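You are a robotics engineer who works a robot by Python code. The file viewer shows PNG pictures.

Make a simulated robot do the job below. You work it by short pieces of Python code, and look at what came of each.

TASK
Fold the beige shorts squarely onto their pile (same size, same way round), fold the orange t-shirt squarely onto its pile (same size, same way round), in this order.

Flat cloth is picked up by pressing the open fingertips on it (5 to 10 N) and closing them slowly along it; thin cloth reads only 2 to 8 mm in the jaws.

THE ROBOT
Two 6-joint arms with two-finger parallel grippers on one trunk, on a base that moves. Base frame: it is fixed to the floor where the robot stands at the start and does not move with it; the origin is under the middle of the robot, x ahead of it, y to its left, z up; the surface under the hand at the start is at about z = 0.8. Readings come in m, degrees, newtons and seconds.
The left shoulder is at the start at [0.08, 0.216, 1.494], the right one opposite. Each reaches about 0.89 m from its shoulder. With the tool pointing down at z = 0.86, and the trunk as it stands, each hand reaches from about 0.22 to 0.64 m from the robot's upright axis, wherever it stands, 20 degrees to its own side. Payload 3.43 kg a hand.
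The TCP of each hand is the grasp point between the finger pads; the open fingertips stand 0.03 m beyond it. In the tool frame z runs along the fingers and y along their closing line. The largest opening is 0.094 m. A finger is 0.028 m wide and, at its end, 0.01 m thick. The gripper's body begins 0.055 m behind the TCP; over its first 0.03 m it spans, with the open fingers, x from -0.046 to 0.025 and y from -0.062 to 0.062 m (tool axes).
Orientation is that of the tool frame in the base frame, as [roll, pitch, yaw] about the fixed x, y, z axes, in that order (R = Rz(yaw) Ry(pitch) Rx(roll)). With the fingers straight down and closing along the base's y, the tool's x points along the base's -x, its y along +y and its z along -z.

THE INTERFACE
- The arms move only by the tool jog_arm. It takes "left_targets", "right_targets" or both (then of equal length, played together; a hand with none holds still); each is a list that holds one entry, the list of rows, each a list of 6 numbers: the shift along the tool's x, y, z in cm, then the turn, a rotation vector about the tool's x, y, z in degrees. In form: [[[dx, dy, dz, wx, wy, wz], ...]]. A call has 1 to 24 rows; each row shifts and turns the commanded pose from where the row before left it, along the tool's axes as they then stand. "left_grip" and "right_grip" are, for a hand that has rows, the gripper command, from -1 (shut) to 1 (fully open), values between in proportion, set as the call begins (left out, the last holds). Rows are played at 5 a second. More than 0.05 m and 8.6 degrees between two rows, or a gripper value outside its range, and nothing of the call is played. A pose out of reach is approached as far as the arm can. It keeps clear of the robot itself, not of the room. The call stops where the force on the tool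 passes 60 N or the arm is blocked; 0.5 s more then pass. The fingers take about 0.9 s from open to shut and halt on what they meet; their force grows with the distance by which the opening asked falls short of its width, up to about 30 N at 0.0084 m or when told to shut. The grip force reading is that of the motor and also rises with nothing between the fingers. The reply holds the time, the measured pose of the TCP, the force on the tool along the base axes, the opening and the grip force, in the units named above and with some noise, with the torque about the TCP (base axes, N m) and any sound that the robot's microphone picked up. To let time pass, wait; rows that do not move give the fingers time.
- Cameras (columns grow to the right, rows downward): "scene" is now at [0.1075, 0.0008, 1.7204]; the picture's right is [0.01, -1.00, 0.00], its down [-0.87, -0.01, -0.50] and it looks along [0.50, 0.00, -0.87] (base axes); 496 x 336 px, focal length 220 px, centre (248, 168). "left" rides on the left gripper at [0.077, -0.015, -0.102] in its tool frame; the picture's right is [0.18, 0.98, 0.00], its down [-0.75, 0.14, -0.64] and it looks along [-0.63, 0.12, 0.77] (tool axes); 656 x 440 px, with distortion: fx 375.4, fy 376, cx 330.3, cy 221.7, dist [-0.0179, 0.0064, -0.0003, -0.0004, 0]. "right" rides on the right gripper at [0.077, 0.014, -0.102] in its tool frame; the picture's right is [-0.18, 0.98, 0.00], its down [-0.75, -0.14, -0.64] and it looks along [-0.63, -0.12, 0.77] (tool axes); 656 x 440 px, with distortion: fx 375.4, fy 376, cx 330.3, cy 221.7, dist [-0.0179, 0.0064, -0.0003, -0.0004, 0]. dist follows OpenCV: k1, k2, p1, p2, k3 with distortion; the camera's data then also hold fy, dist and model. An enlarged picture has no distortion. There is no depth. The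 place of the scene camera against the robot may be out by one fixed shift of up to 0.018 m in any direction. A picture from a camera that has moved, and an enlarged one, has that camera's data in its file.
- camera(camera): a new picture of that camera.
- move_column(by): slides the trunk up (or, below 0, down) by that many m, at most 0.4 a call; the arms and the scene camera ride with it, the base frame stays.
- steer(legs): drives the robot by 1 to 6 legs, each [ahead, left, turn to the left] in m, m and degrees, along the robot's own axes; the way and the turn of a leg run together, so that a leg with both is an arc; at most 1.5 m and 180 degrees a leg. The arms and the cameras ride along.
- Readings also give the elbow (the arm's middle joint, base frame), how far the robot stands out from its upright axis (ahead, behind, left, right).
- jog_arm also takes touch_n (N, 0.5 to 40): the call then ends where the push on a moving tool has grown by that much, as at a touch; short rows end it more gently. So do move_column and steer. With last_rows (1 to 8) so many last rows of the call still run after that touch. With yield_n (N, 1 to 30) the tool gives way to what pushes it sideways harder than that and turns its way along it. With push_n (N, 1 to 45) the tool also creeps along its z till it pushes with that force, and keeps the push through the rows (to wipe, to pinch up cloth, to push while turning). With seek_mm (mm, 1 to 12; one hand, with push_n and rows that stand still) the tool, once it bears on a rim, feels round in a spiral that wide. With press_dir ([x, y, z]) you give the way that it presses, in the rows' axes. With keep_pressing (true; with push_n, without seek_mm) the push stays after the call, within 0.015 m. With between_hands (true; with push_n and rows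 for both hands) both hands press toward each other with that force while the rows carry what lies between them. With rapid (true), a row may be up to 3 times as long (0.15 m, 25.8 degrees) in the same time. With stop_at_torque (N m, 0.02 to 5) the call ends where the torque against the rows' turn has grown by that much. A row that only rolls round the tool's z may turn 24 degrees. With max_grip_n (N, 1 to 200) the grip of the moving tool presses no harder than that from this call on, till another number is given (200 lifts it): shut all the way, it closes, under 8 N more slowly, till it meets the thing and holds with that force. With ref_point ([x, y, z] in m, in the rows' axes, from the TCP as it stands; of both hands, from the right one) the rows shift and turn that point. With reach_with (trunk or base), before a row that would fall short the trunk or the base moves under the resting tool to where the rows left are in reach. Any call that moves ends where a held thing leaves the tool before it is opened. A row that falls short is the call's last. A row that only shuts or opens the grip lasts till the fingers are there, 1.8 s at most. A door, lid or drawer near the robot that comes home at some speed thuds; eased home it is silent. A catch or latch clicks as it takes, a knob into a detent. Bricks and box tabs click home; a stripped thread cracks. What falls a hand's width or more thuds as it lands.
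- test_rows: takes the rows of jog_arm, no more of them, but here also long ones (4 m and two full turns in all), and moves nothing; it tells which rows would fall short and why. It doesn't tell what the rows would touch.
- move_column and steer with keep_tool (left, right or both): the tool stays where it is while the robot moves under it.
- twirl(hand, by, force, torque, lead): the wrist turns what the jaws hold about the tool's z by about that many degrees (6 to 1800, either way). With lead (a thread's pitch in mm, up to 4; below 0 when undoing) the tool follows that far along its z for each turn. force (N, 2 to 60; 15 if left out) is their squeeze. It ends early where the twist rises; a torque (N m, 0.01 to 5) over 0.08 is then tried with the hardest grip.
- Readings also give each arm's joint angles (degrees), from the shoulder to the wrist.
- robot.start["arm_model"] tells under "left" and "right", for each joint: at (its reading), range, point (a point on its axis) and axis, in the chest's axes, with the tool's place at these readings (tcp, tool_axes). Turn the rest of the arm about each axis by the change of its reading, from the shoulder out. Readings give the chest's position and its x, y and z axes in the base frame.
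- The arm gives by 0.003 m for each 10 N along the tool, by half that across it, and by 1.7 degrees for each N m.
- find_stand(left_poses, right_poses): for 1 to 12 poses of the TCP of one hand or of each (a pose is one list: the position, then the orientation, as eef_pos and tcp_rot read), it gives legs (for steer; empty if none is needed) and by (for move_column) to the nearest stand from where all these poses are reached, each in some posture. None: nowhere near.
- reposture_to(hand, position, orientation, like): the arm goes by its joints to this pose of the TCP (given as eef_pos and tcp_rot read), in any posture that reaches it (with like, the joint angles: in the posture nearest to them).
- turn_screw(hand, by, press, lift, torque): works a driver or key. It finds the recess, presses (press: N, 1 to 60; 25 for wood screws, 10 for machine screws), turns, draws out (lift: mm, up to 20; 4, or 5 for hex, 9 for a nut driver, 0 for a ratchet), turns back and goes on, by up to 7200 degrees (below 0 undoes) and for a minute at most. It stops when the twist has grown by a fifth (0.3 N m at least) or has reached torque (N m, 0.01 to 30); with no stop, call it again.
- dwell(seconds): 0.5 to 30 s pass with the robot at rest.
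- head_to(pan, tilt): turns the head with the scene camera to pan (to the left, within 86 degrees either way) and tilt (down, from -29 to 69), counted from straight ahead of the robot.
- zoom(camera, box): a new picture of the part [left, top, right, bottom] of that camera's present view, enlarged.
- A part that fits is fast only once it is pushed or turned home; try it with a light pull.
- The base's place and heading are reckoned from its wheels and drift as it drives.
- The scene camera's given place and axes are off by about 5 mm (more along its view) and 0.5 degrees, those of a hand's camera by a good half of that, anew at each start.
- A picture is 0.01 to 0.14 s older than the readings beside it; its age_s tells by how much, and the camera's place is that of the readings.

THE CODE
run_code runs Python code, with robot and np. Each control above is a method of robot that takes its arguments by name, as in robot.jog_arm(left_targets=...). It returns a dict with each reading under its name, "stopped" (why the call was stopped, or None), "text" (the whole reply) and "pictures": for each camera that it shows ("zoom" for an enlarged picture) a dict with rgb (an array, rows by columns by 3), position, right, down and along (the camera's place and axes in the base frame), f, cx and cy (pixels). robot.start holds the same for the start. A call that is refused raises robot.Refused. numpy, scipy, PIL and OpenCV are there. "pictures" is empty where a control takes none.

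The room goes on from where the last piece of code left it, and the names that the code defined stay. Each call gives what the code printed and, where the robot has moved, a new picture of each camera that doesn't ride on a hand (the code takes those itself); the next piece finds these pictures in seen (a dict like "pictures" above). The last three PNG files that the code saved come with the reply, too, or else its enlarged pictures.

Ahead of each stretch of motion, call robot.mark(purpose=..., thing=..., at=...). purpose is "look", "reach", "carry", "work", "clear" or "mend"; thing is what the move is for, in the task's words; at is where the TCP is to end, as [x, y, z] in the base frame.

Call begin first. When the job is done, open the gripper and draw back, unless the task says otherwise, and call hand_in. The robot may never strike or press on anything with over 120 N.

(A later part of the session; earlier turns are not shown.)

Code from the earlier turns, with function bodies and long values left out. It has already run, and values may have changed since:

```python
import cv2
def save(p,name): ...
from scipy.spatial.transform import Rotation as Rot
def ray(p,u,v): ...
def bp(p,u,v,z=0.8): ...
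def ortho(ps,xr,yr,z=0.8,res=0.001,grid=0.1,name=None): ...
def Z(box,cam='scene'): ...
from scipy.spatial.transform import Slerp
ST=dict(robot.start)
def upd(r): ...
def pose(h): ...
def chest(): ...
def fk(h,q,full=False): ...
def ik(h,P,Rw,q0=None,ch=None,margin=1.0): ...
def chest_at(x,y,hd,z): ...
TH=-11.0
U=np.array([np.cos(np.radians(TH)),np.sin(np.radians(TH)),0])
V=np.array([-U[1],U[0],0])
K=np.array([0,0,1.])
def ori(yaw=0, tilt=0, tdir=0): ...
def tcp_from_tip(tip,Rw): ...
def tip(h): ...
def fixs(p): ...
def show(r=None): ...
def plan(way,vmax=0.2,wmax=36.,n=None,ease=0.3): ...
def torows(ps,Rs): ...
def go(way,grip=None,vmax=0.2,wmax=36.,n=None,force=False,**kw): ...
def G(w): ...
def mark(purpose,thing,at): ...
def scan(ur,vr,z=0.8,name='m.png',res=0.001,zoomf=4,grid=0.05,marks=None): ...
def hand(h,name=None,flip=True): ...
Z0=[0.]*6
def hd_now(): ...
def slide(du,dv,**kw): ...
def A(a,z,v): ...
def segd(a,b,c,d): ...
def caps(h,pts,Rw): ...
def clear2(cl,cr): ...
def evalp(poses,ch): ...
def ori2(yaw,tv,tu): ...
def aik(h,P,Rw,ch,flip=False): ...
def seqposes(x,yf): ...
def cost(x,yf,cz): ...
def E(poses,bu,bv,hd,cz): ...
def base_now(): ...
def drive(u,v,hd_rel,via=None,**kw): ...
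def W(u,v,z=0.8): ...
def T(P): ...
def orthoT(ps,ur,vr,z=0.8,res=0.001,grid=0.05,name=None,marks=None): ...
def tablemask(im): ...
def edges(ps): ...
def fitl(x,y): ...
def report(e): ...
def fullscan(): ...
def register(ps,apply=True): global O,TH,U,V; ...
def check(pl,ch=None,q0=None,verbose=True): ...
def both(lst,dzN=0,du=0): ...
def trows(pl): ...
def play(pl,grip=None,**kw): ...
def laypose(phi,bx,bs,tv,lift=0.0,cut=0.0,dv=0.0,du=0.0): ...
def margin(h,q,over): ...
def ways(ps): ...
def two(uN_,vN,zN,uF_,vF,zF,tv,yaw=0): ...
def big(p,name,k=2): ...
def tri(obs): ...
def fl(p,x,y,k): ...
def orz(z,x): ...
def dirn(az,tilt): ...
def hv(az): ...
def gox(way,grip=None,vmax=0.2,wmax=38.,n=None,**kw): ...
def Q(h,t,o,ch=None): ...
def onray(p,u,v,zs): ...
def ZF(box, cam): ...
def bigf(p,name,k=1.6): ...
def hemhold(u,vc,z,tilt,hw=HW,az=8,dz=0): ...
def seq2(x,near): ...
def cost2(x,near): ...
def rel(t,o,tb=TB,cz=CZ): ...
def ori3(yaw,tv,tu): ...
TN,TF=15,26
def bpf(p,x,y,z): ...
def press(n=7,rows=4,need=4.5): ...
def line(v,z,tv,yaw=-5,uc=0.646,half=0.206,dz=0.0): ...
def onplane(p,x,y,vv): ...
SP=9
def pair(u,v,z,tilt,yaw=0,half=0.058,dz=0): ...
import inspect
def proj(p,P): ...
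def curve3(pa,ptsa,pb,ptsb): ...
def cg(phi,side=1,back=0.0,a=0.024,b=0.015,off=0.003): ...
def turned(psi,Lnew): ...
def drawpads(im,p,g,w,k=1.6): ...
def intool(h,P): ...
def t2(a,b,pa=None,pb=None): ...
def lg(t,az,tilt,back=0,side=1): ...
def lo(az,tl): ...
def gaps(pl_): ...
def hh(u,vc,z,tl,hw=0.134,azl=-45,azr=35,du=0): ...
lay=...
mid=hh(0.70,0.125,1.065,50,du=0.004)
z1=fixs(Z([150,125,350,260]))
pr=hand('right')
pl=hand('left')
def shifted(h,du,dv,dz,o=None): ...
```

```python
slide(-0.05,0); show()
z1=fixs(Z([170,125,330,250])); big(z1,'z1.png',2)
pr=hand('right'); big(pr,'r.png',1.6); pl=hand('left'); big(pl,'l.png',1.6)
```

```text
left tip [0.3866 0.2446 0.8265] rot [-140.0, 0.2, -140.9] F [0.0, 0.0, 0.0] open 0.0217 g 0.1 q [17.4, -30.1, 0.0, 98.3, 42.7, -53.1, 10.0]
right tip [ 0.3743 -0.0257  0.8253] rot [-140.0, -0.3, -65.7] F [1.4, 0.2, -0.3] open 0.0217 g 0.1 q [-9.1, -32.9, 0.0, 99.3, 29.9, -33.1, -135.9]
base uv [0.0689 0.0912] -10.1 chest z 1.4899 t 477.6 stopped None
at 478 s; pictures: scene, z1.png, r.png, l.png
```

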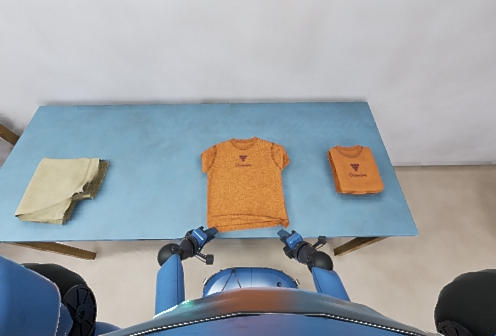

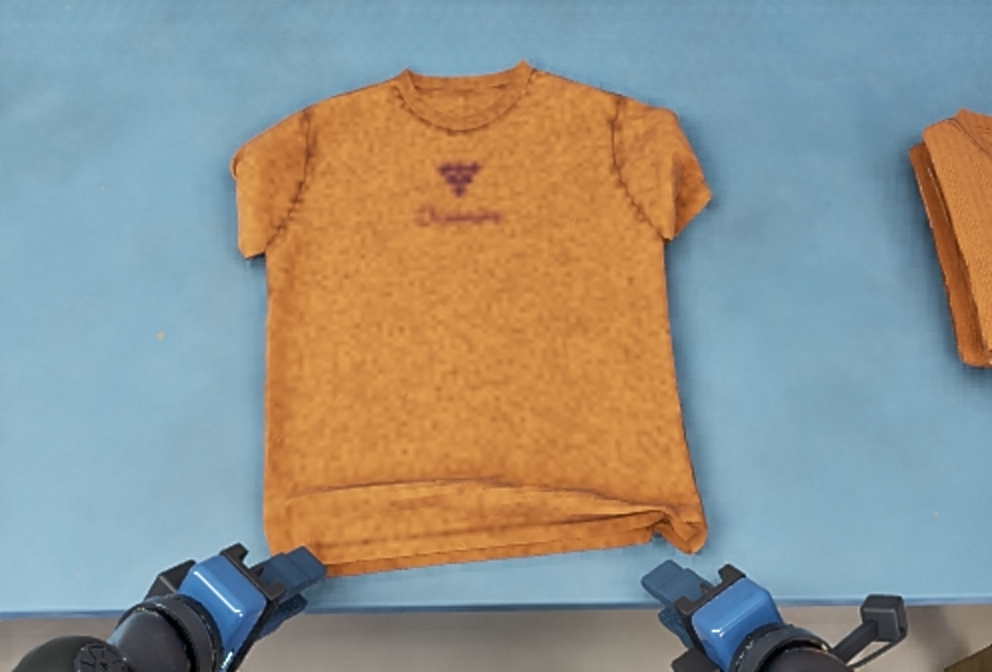

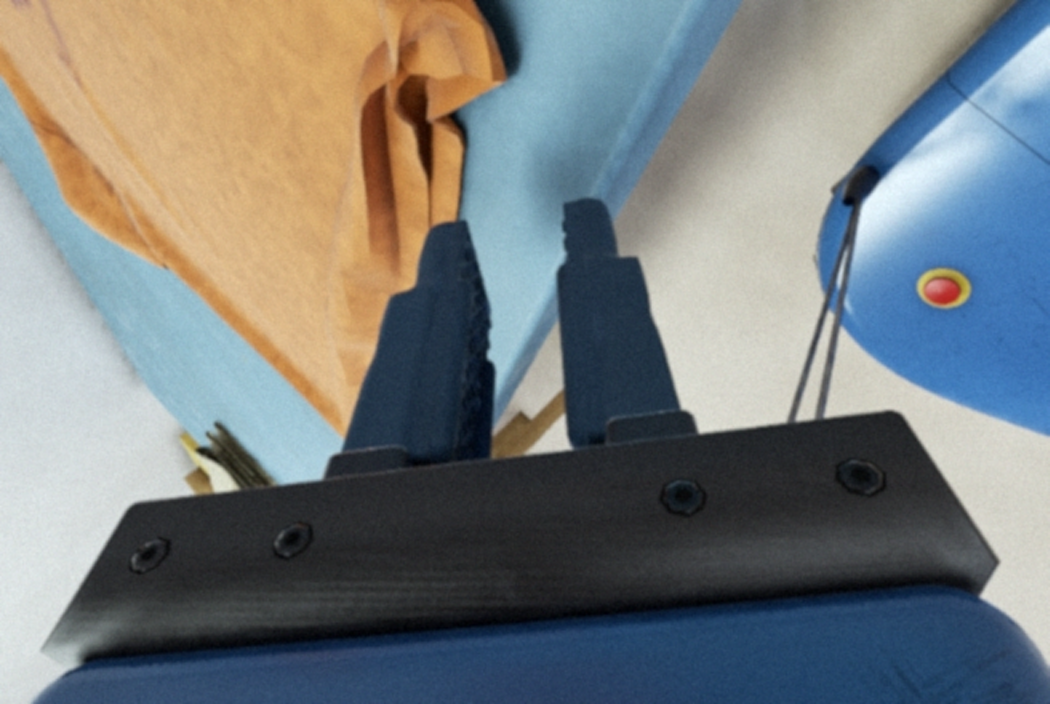

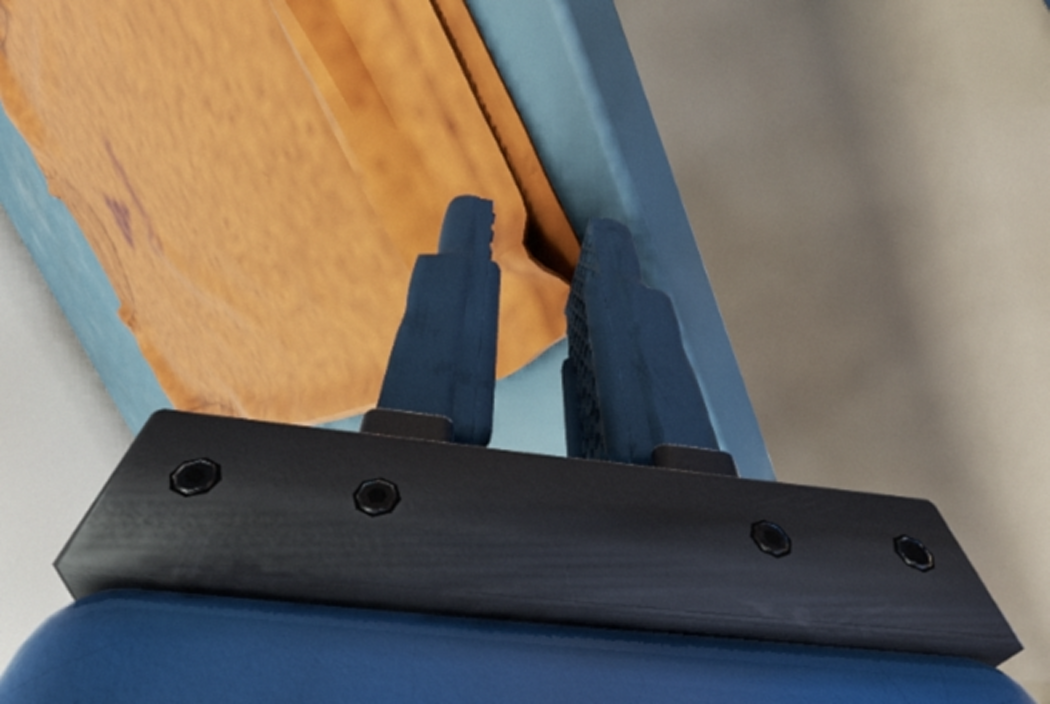

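```python
import linecache,re
proj1=proj
src=None
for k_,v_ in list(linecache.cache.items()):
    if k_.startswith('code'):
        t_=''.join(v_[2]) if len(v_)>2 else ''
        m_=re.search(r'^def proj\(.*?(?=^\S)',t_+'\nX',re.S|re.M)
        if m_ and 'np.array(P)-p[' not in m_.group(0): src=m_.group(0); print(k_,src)
if src: exec(src)
def drawpads(im,p,g,w,k=1.6):
    for sy,col in((1,(255,0,0)),(-1,(0,255,0))):
        pts=[g[0]+g[1].apply([a,sy*w/2,b]) for a,b in[(-0.014,-0.03),(-0.014,0),(0.014,0),(0.014,-0.03)]]
        cv2.polylines(im,[np.int32([np.array(proj1(p,q))*k for q in pts])],False,col,1)
fs=fullscan(); register(fs)
ps=scan((0.35,0.95),(-0.2,0.4),0.803,'m.png',res=0.0007)
zr=Z([170,0,400,170],'right'); big(zr,'r.png',1.6)
z1=fixs(Z([245,200,305,240])); big(z1,'z1.png',2)
```

```text
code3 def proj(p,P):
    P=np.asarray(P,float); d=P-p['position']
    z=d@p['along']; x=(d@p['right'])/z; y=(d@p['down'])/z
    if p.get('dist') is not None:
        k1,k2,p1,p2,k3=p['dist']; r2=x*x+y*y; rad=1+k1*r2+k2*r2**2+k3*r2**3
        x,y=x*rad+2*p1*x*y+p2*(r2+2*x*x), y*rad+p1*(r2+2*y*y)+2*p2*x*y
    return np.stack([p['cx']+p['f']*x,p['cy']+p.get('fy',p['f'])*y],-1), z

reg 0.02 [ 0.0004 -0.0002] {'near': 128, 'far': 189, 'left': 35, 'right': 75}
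at 478 s; pictures: m.png, r.png, z1.png
```

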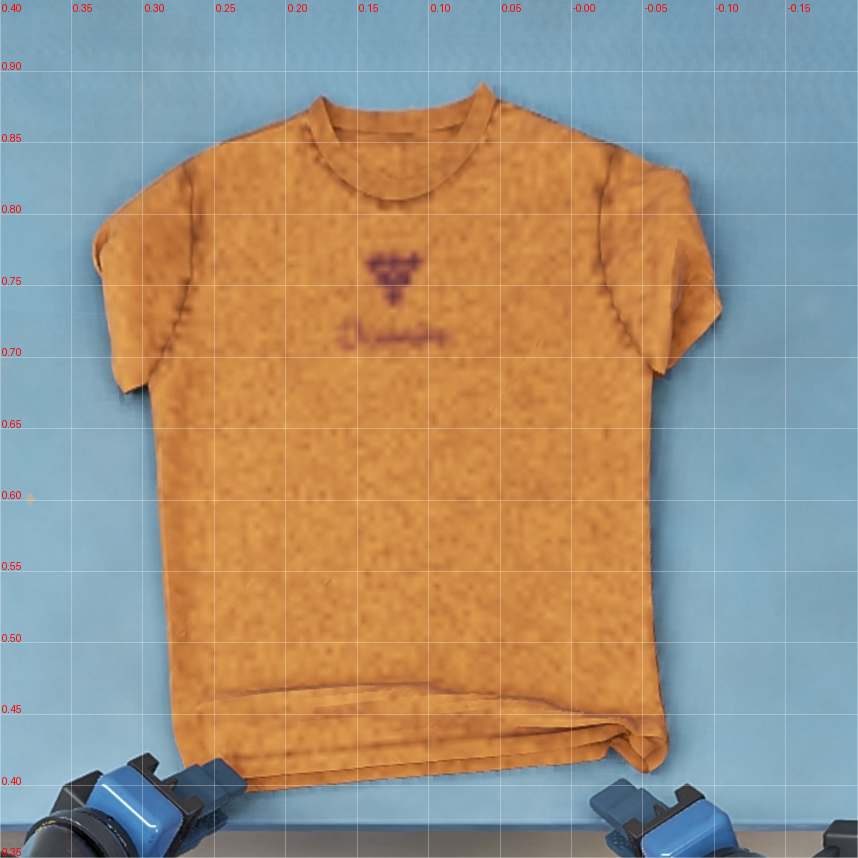

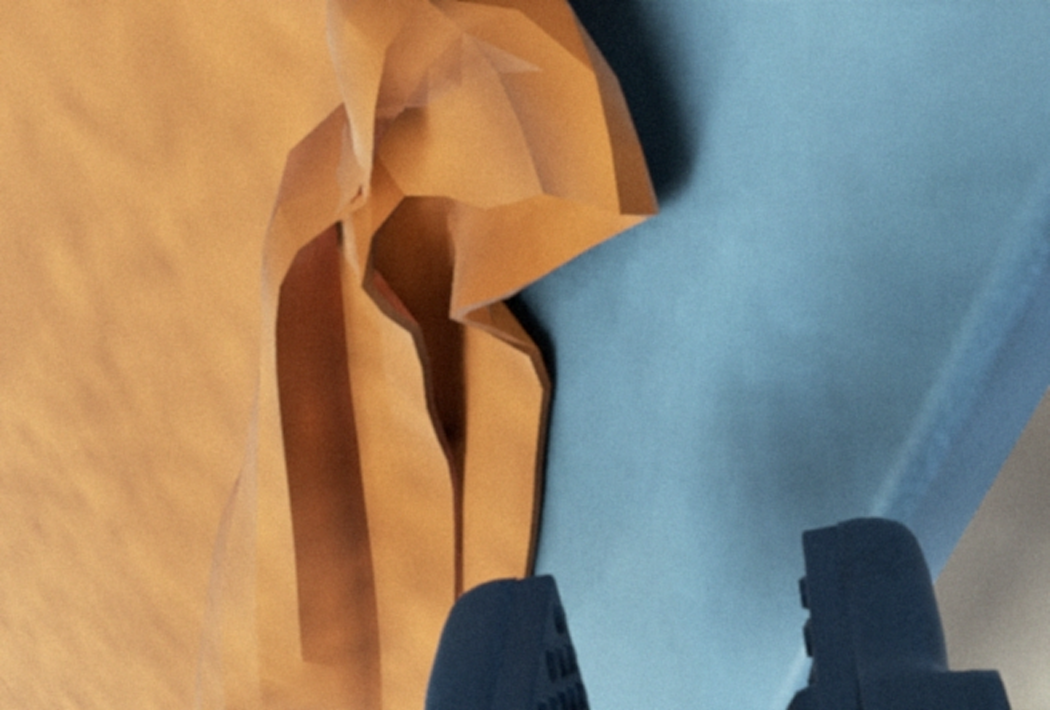

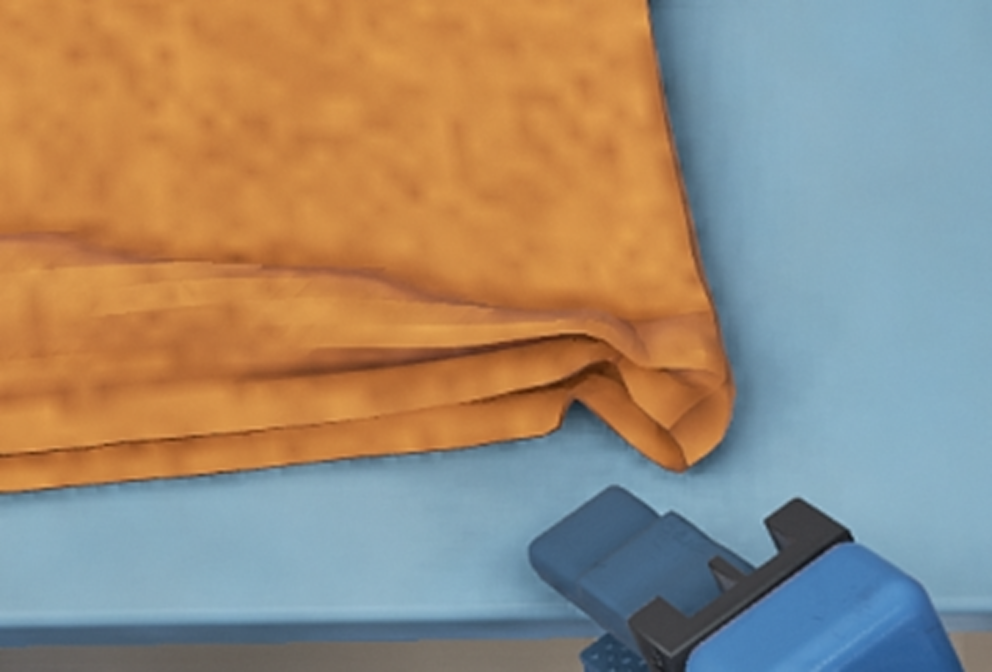

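```python
orthoT([z1],(0.38,0.52),(-0.09,0.10),0.805,0.0002,0.02,'m.png')
pr=hand('right')
orthoT([pr,zr],(0.38,0.52),(-0.09,0.10),0.805,0.0002,0.02,'m2.png')
for a,b in [((685,468),(657,213)),((575,398),(455,320)),((600,337),(340,222)),((558,430),(550,385))]:
    P,r_=tri([(z1,a[0]/2,a[1]/2),(zr,b[0]/1.6,b[1]/1.6)]); print(T(P).round(4),r_)
```

```text
[ 0.406  -0.0516  0.8086] [0.0024, 0.0024]
[ 0.4242 -0.0256  0.8114] [0.0013, 0.0013]
[ 0.4373 -0.0319  0.8171] [0.0021, 0.0021]
[ 0.4163 -0.021   0.8055] [0.0029, 0.0029]
at 478 s; pictures: m.png, m2.png
```

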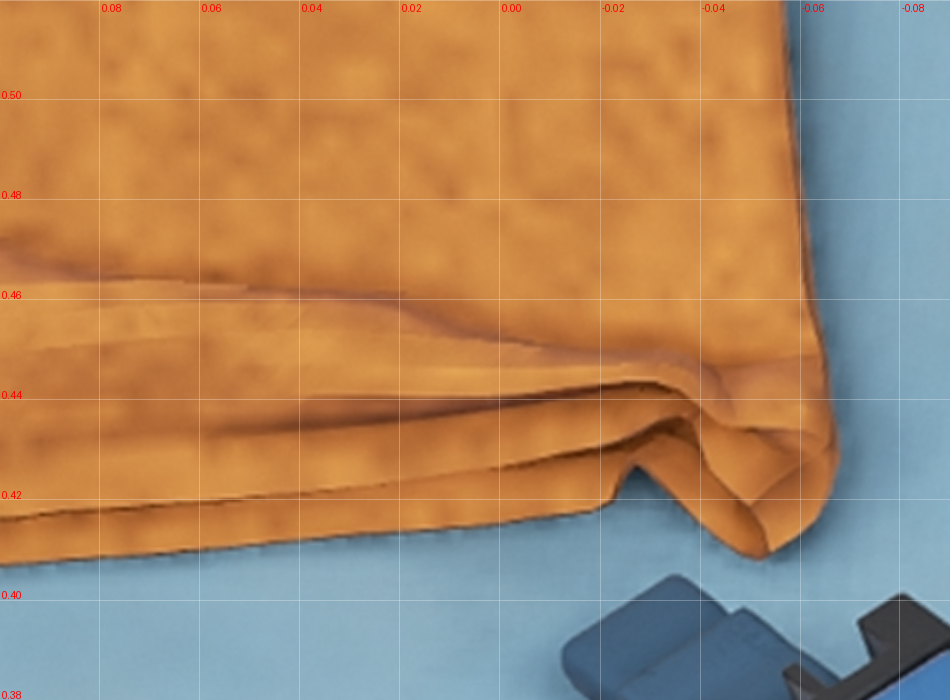

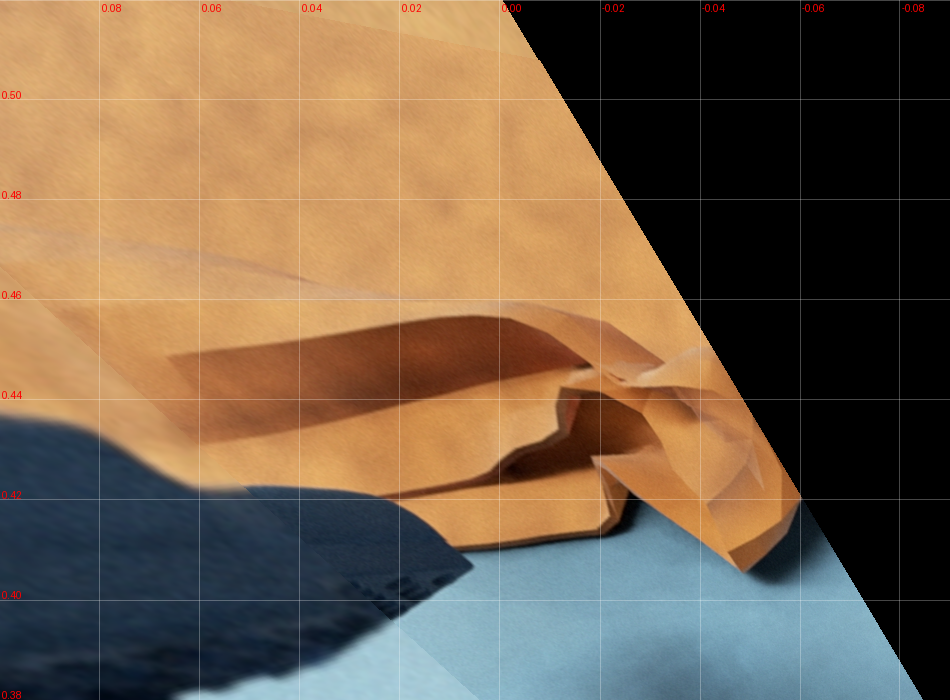

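```python
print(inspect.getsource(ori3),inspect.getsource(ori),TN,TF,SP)
def rel(p,chA,chB):
    """pose p as held at chest A, expressed for chest B"""
    Rr=Rot.from_matrix(chB[1]@chA[1].T); return (chB[0]+Rr.apply(p[0]-chA[0]),Rr*p[1])
b=W(0.14,-0.30); chS=chest_at(b[0],b[1],TH+54,1.372)
pre={'left':(W(0.44,0.024,0.875),ori3(1,0,15)),'right':(W(0.845,0.028,0.875),ori3(1,0,26))}
E([pre],0.14,-0.30,54,1.372)
lt=rel(pre['left'],chS,chest()); rt=rel(pre['right'],chS,chest()); print(T(lt[0]),T(rt[0]),Q('left',*lt),Q('right',*rt))
od=orz([0,0,-1],hv(-88))
r1=(W(0.40,-0.015,0.862),orz(dirn(30,25),hv(-68))); r2=(W(0.451,0.012,0.835),od); r3=(W(0.451,0.012,0.811),od)
l1=shifted('left',0.012,0.004,0.05); l2=(lt[0]*0.6+l1[0]*0.4,Slerp([0,1],Rot.concatenate([l1[1],lt[1]]))(0.6))
pl_=plan({'left':[l1,l2,lt],'right':[r1,r2,r3]},0.16,40); print(check(pl_),trows(pl_)[:900])
```

```text
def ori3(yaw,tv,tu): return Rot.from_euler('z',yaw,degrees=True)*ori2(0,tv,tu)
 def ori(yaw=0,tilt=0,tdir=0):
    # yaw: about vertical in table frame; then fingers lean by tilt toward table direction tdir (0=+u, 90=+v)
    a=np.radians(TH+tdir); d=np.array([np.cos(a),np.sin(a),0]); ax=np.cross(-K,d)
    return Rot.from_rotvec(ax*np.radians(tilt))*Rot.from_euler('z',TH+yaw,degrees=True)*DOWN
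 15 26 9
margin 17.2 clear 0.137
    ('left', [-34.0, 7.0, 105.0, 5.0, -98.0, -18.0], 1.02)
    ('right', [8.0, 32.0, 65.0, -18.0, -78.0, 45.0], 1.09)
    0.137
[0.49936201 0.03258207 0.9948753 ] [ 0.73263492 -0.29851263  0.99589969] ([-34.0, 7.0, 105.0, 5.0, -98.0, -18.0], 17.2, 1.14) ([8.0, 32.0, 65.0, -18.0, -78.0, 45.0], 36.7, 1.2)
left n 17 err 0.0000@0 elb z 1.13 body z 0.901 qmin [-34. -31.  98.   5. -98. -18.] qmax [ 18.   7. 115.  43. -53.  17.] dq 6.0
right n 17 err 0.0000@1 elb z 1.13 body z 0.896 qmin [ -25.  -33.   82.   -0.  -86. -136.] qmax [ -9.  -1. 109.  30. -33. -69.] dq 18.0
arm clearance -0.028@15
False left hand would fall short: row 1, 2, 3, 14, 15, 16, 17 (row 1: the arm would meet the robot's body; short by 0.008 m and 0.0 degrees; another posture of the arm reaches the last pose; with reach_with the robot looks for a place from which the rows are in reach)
at 478 s; pictures: scene
```

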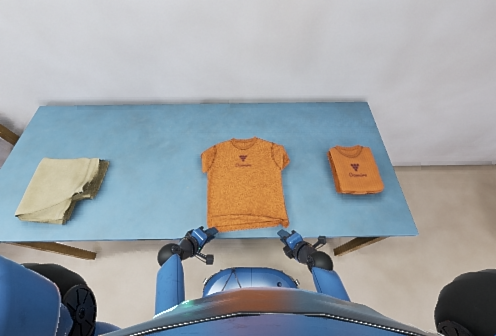

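```python
SL=Slerp([0,1],Rot.concatenate([pose('left')[1],lt[1]]))
l1=(W(0.402,0.243,0.866),SL(0.25)); l2=(W(0.45,0.235,0.93),SL(0.55)); l3=(W(0.48,0.22,0.97),SL(0.8))
pl_=plan({'left':[l1,l2,l3],'right':[r1,r2,r3]},0.16,40); ok=check(pl_); t=trows(pl_); print(ok,t[:900])
if ok and 'every row' in t:
    mark('mend','orange t-shirt',tcp_from_tip(*r3)); play(pl_,{'right':G(0.038),'left':G(0.045)}); show()
    pr=hand('right'); big(pr,'r.png',1.6)
```

```text
left n 13 err 0.0000@8 elb z 1.13 body z 0.871 qmin [ -2. -30.  98.  17. -96. -28.] qmax [ 17.  -9. 117.  43. -53.  10.] dq 4.0
right n 13 err 0.0000@13 elb z 1.13 body z 0.896 qmin [ -25.  -33.   82.   -0.  -86. -136.] qmax [ -9.  -1. 109.  30. -33. -69.] dq 14.0
arm clearance 0.126@13
True every row is in reach
left tip [0.4836 0.2199 0.9684] rot [-170.8, 18.3, 137.7] F [-0.7, 1.6, -1.0] open 0.0447 g 0.0 q [-2.1, -9.1, 0.0, 117.0, 17.1, -96.3, -27.8]
right tip [0.4544 0.0119 0.8101] rot [179.6, 0.0, -96.6] F [-1.8, -0.8, 2.3] open 0.0377 g 0.1 q [-24.4, -0.6, 0.0, 82.3, 0.1, -82.1, -69.1]
base uv [0.0684 0.0914] -10.1 chest z 1.49 t 480.8 stopped None
at 481 s; pictures: scene, r.png
```

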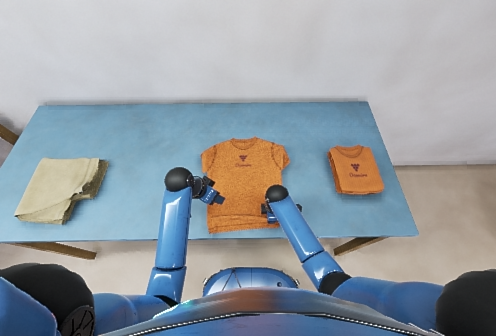

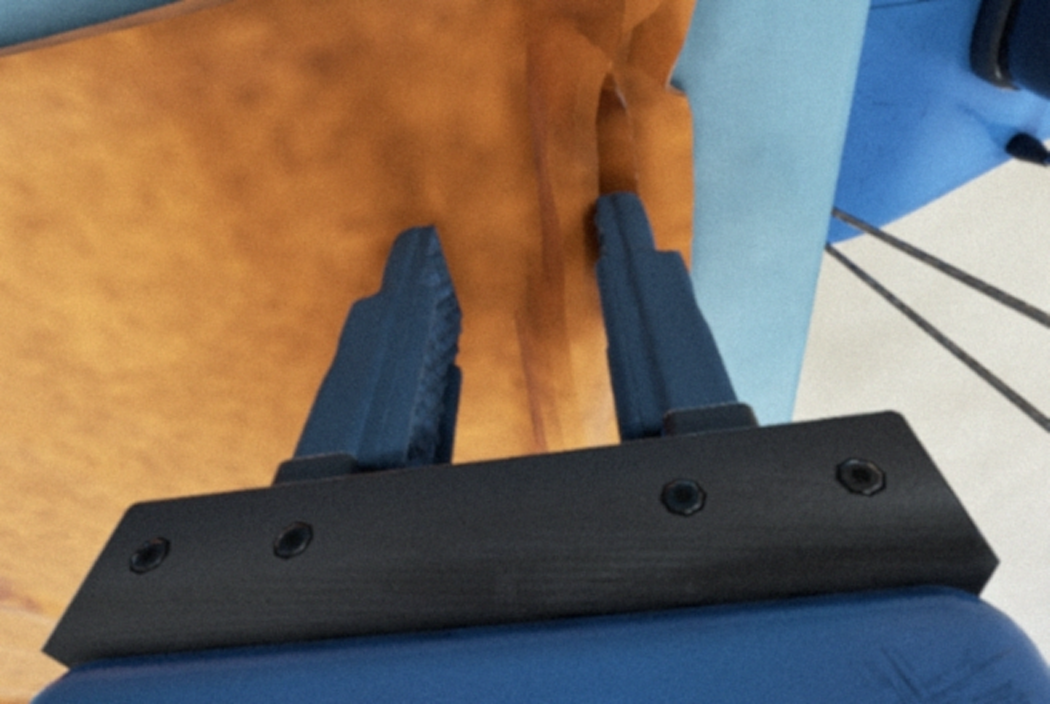

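```python
r=upd(robot.jog_arm(right_targets=[[[0,0.3,0,0,0,0],Z0,Z0,Z0]],push_n=6)); print(T(tip('right')),ST['right_ft_force'])
if ST['right_ft_force'][2]<4: r=upd(robot.jog_arm(right_targets=[[Z0]*3],push_n=6)); print(T(tip('right')),ST['right_ft_force'])
for w in (0.053,0.068):
    r=upd(robot.jog_arm(right_targets=[[Z0,[0,0.4,0,0,0,0],[0,0.35,0,0,0,0]]],right_grip=G(w),push_n=6)); print(T(tip('right')),ST['right_ft_force'],ST['right_opening'],r['stopped'])
    if r['stopped']: break
pr=hand('right'); big(pr,'r.png',1.6)
```

```text
[0.45061838 0.0115054  0.80440078] [1.6, -1.0, 1.1]
[0.4508008  0.01163472 0.80310078] [-0.2, 0.9, 5.8]
[0.44595198 0.01233176 0.8026    ] [2.1, 0.9, 4.8] 0.0527 None
[0.43829229 0.01220257 0.80250023] [3.4, -0.7, 8.5] 0.0673 None
at 486 s; pictures: scene, r.png
```

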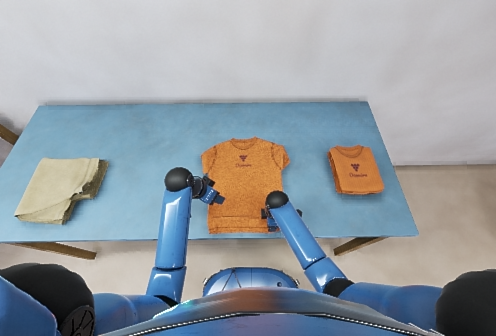

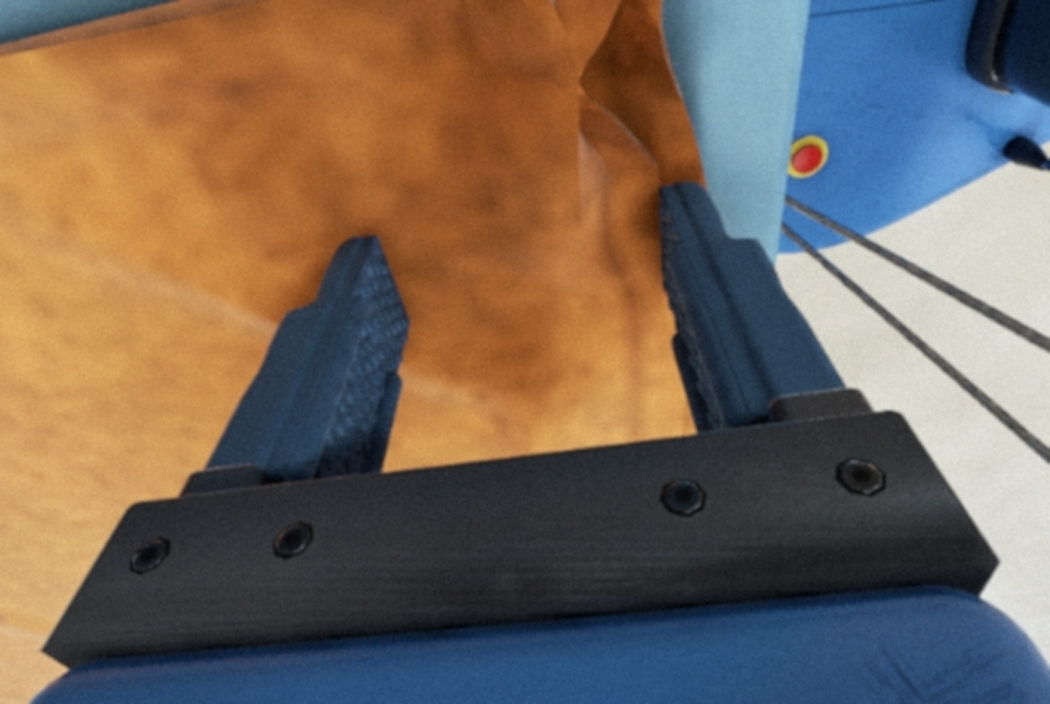

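```python
SR=Slerp([0,1],Rot.concatenate([pose('right')[1],rt[1]]))
mark('reach','orange t-shirt',tcp_from_tip(*rt))
gox({'right':[shifted('right',0,0,0.03),(W(0.56,-0.16,0.94),SR(0.45))]},vmax=0.18,wmax=40); show()
ps=scan((0.35,0.95),(-0.2,0.4),0.803,'m.png',res=0.0007)
z1=fixs(Z([245,200,305,240])); big(z1,'z1.png',2)
```

```text
right n 11 err 0.0000@0 elb z 1.13 body z 0.887 qmin [-26.  -7.  83.  -2. -92. -68.] qmax [  2.   1. 108.   0. -80. -31.] dq 7.0
arm clearance 0.126@2
left tip [0.4839 0.2199 0.9681] rot [-170.8, 18.2, 137.8] F [-0.9, 1.5, -1.1] open 0.0447 g 0.0 q [-2.1, -9.1, 0.0, 117.0, 17.1, -96.2, -27.8]
right tip [ 0.5584 -0.1598  0.9365] rot [-170.4, 10.8, -160.4] F [2.0, 0.4, -0.7] open 0.0678 g 0.0 q [2.4, 1.0, 0.0, 102.1, -2.5, -88.8, -31.5]
base uv [0.0685 0.0914] -10.1 chest z 1.4899 t 489.1 stopped None
at 489 s; pictures: scene, m.png, z1.png
```

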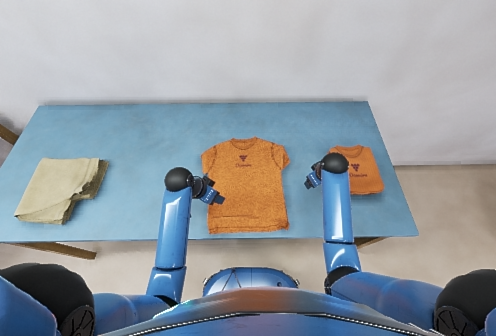

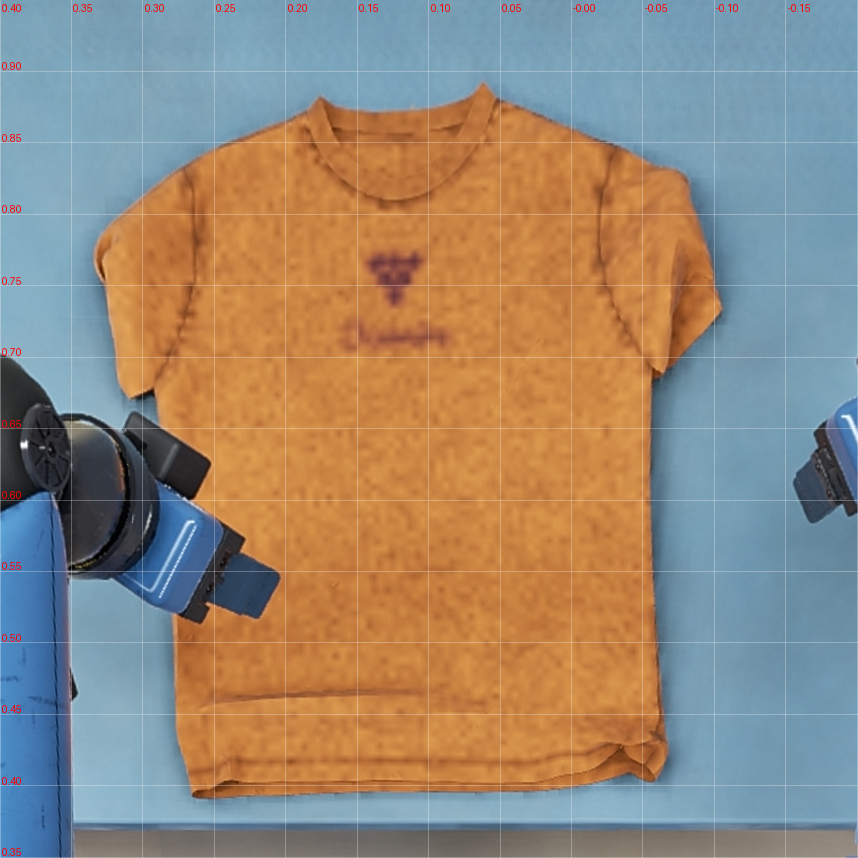

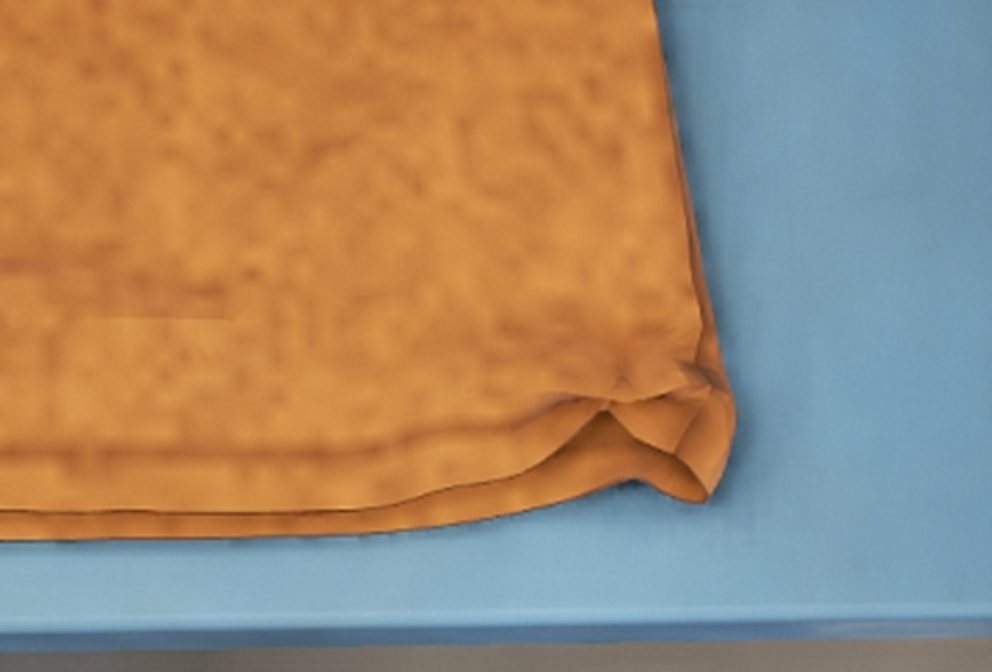

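```python
gox({'left':[lt],'right':[rt]},{'left':G(0.045),'right':G(0.045)},vmax=0.2,wmax=40)
drive(0.14,-0.30,54); show()
fs=fullscan(); register(fs); show()
```

```text
left n 12 err 0.0000@11 elb z 1.13 body z 1.031 qmin [-35.  -9. 106.   5. -98. -28.] qmax [ -2.   7. 117.  17. -96. -17.] dq 4.0
right n 12 err 0.0000@11 elb z 1.13 body z 1.004 qmin [  2.   1.  67. -18. -89. -32.] qmax [  9.  31. 102.  -2. -79.  45.] dq 8.0
arm clearance 0.134@12
left tip [0.4467 0.0204 0.9949] rot [179.8, 15.1, 171.4] F [-0.5, -0.3, -0.4] open 0.0447 g 0.0 q [-34.6, 6.5, 0.0, 106.1, 4.6, -98.0, -16.9]
right tip [0.8521 0.0158 0.996 ] rot [179.6, 26.2, 170.7] F [0.8, 0.3, -0.3] open 0.0447 g 0.0 q [8.5, 31.1, 0.0, 67.2, -18.3, -79.3, 45.3]
base uv [ 0.1428 -0.2942] 44.2 chest z 1.4899 t 495.2 stopped None
reg -1.65 [-0.0053  0.0291] {'near': 123, 'far': 136, 'left': 76, 'right': 25}
left tip [0.4512 0.0041 0.9949] rot [179.8, 15.1, 171.4] F [-0.5, -0.3, -0.4] open 0.0447 g 0.0 q [-34.6, 6.5, 0.0, 106.1, 4.6, -98.0, -16.9]
right tip [0.8566 0.0112 0.996 ] rot [179.6, 26.2, 170.7] F [0.8, 0.3, -0.3] open 0.0447 g 0.0 q [8.5, 31.1, 0.0, 67.2, -18.3, -79.3, 45.3]
base uv [ 0.1565 -0.3191] 44.2 chest z 1.4899 t 495.2 stopped None
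at 495 s; pictures: scene, 873_zoom.png, 874_zoom.png, 875_zoom.png
```

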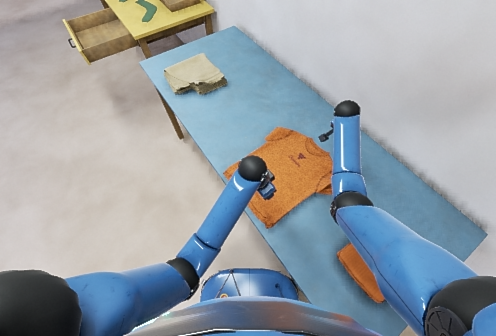

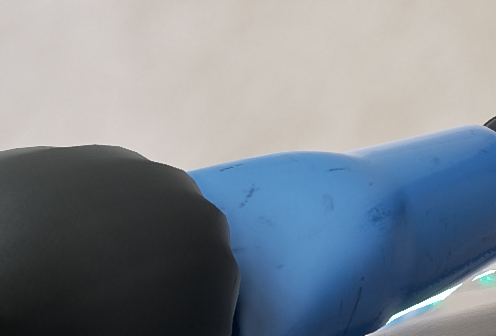

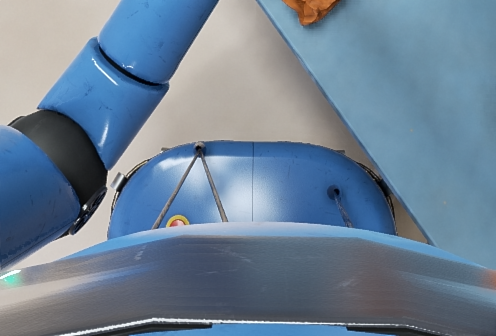

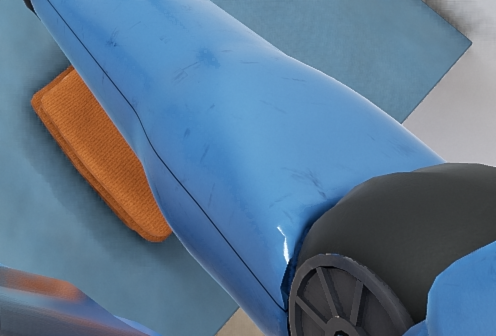

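```python
mark('reach','orange t-shirt',tcp_from_tip(W(0.435,0.012,0.803),ori3(2,0,15)))
upd(robot.move_column(by=-0.118)); 
fs=fullscan(); register(fs); show()
ps=scan((0.35,0.95),(-0.2,0.4),0.803,'m.png',res=0.0007)
pl=hand('left'); pr=hand('right')
orthoT([pl],(0.35,0.65),(-0.15,0.2),0.803,0.0005,0.05,'l.png'); orthoT([pr],(0.65,0.95),(-0.15,0.2),0.803,0.0005,0.05,'r.png')
```

```text
reg -0.06 [0.0001 0.0046] {'near': 127, 'far': 169, 'left': 75, 'right': 13}
left tip [4.499e-01 6.000e-04 8.774e-01] rot [179.9, 15.2, 171.3] F [-1.2, 0.5, -0.4] open 0.0447 g 0.1 q [-34.6, 6.5, 0.0, 106.1, 4.6, -98.1, -16.9]
right tip [0.8554 0.0081 0.8794] rot [179.6, 26.2, 170.6] F [-0.1, 0.1, -1.6] open 0.0447 g 0.0 q [8.5, 31.1, 0.0, 67.1, -18.3, -79.3, 45.3]
base uv [ 0.1565 -0.3232] 44.1 chest z 1.3722 t 497.2 stopped None
at 497 s; pictures: scene, m.png, l.png, r.png
```

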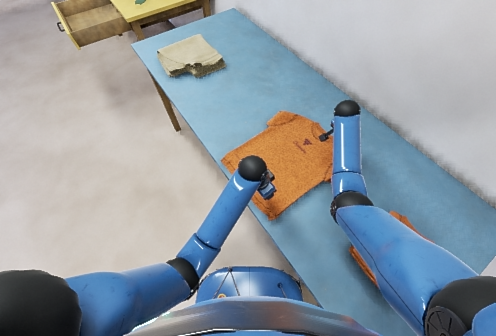

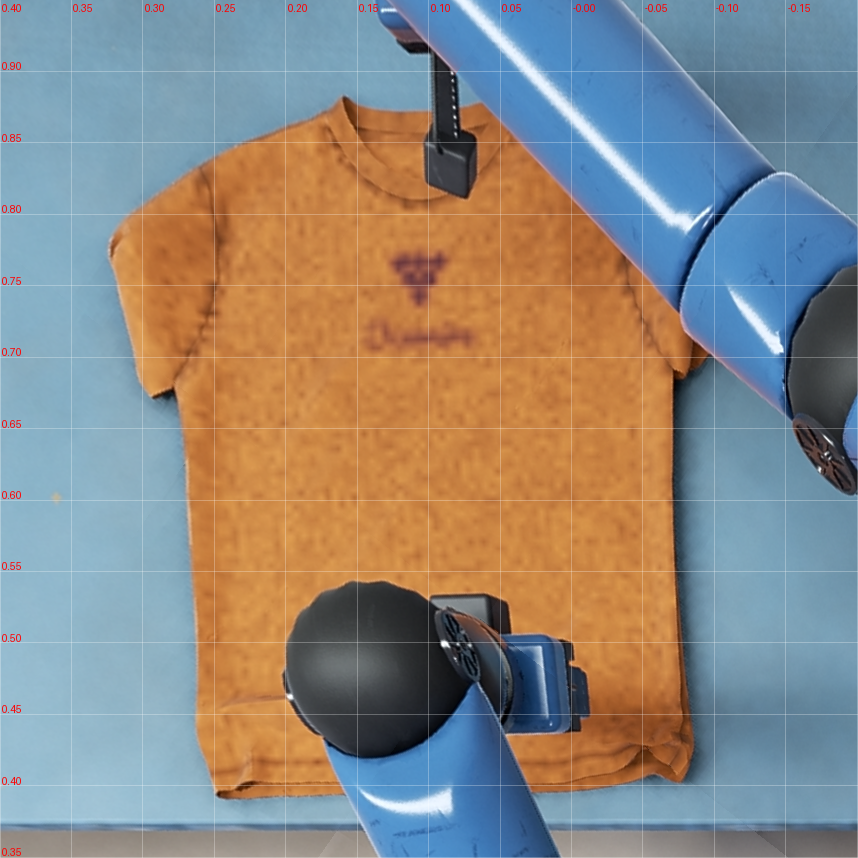

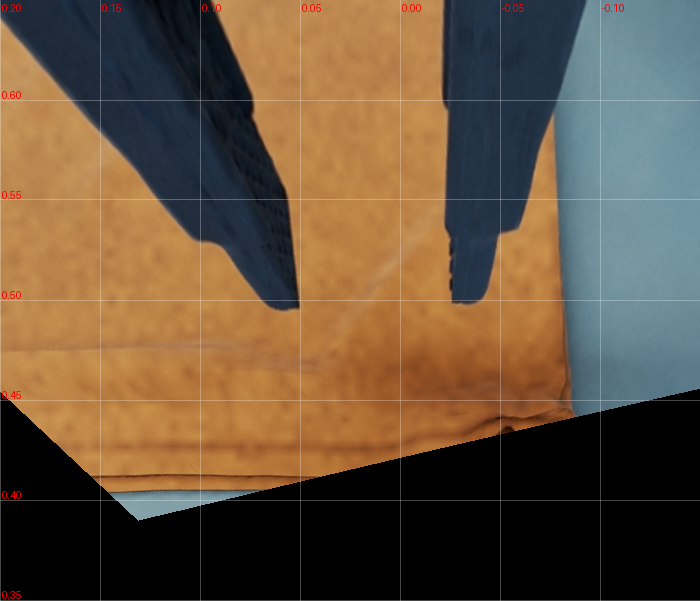

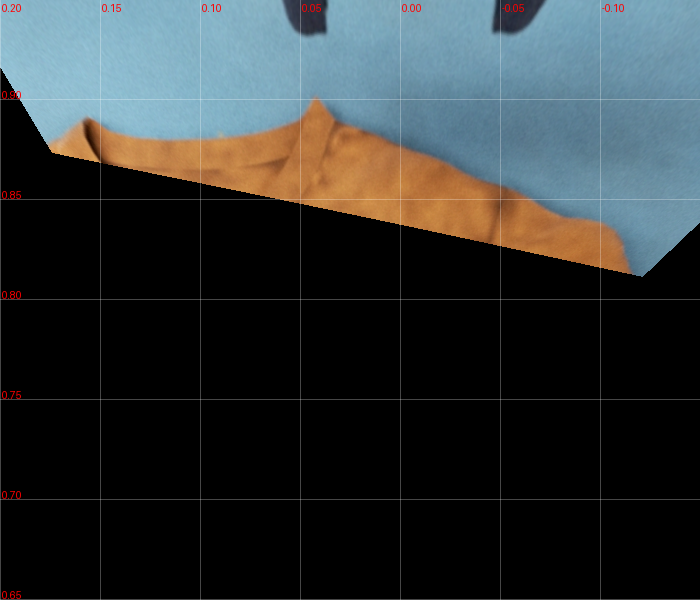

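```python
pn={'left':(W(0.438,-0.004,0.813),ori3(1.5,0,15)),'right':(W(0.852,0.006,0.816),ori3(1.5,0,26))}
gox(ways([pn]),vmax=0.1); press(7); show()
pl=hand('left'); pr=hand('right'); big(pl,'l.png',1.6); big(pr,'r.png',1.6)
```

```text
left n 5 err 0.0000@0 elb z 1.01 body z 0.889 qmin [-35.   3.  99.   5. -98. -18.] qmax [-35.   7. 106.   5. -87. -17.] dq 3.0
right n 5 err 0.0000@5 elb z 1.08 body z 0.881 qmin [  8.  31.  55. -19. -79.  45.] qmax [  9.  32.  67. -18. -69.  49.] dq 3.0
arm clearance 0.135@0
[ 0.4401 -0.0041  0.8052] [0.8572 0.0066 0.808 ] [-2.3, -0.1, 6.0] [-2.7, 1.5, 6.5]
left tip [ 0.4401 -0.0041  0.8052] rot [-180.0, 15.2, 170.8] F [-2.3, -0.1, 6.0] open 0.0447 g 0.0 q [-34.6, 3.2, 0.0, 96.8, 4.8, -85.7, -18.4]
right tip [0.8572 0.0066 0.808 ] rot [179.9, 26.1, 171.1] F [-2.7, 1.5, 6.5] open 0.0447 g 0.0 q [8.9, 33.2, 0.0, 50.6, -19.6, -65.7, 49.4]
base uv [ 0.1565 -0.3232] 44.1 chest z 1.3722 t 501.2 stopped None
at 501 s; pictures: scene, l.png, r.png
```

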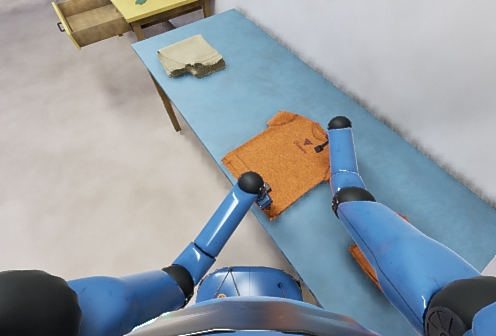

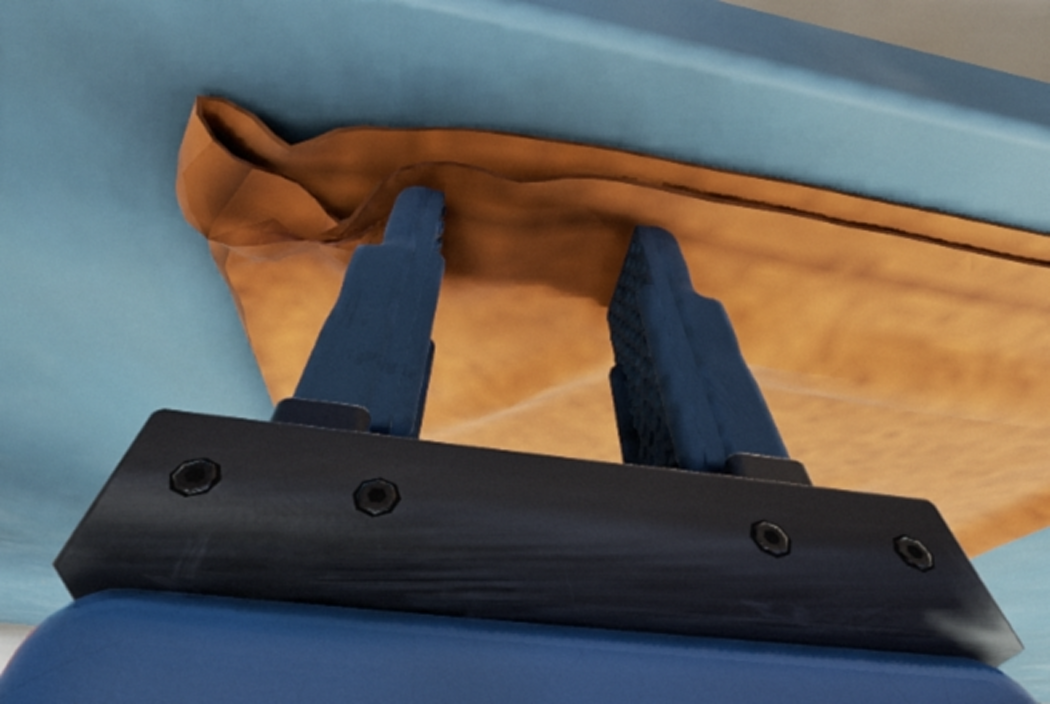

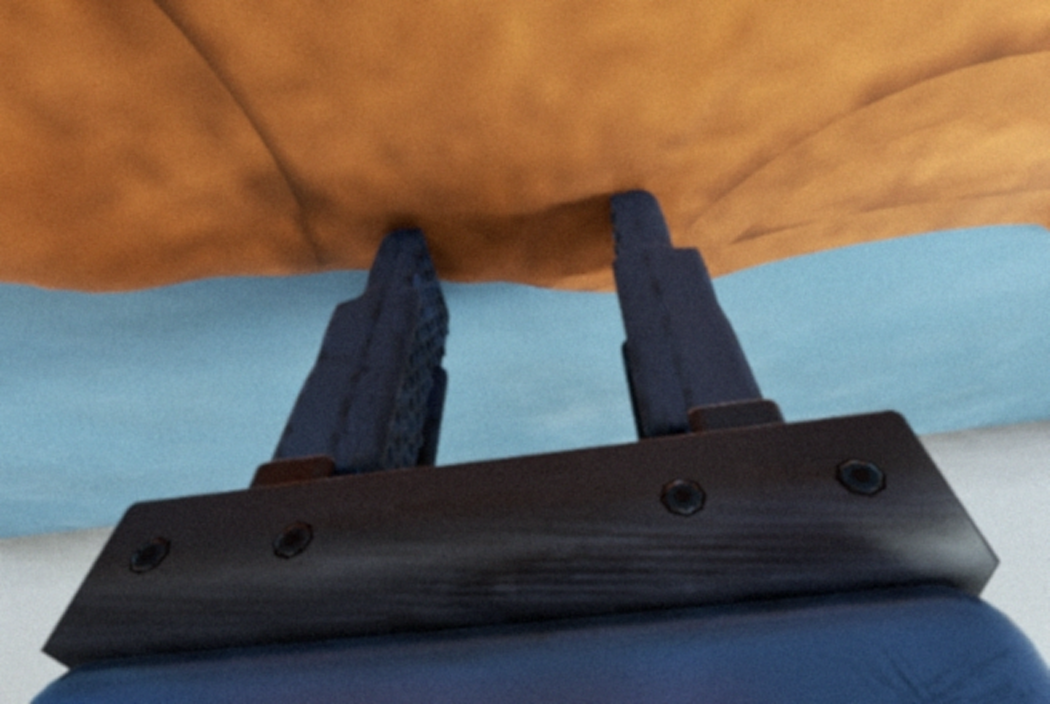

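```python
for w in (0.03,0.015,0.0):
    r=upd(robot.jog_arm(left_targets=[[Z0]*2],right_targets=[[Z0]*2],left_grip=G(w),right_grip=G(w),push_n=7))
    print(ST['left_opening'],ST['right_opening'],ST['left_gripper_force'],ST['right_gripper_force'],ST['left_ft_force'],ST['right_ft_force'],r['stopped'])
    if r['stopped']: break
show()
pl=hand('left'); pr=hand('right'); big(pl,'l.png',1.6); big(pr,'r.png',1.6)
```

```text
0.029 0.0293 0.8 0.9 [-2.6, 0.0, 7.1] [-0.1, -0.5, 7.2] None
0.0143 0.0145 1.3 0.8 [-2.5, 0.0, 6.5] [-1.1, 0.8, 8.4] None
0.0032 0.0043 30.2 7.7 [-0.2, -0.3, 6.0] [-0.8, -1.2, 8.3] None
left tip [ 0.4414 -0.0045  0.8052] rot [179.9, 15.2, 170.8] F [-0.2, -0.3, 6.0] open 0.0032 g 30.2 q [-34.8, 3.3, 0.0, 96.7, 4.7, -85.7, -18.3]
right tip [0.858  0.006  0.8081] rot [180.0, 26.1, 171.2] F [-0.8, -1.2, 8.3] open 0.0043 g 7.7 q [8.9, 33.2, 0.0, 50.6, -19.6, -65.7, 49.3]
base uv [ 0.1565 -0.3232] 44.1 chest z 1.3722 t 509.1 stopped None
at 509 s; pictures: scene, l.png, r.png
```

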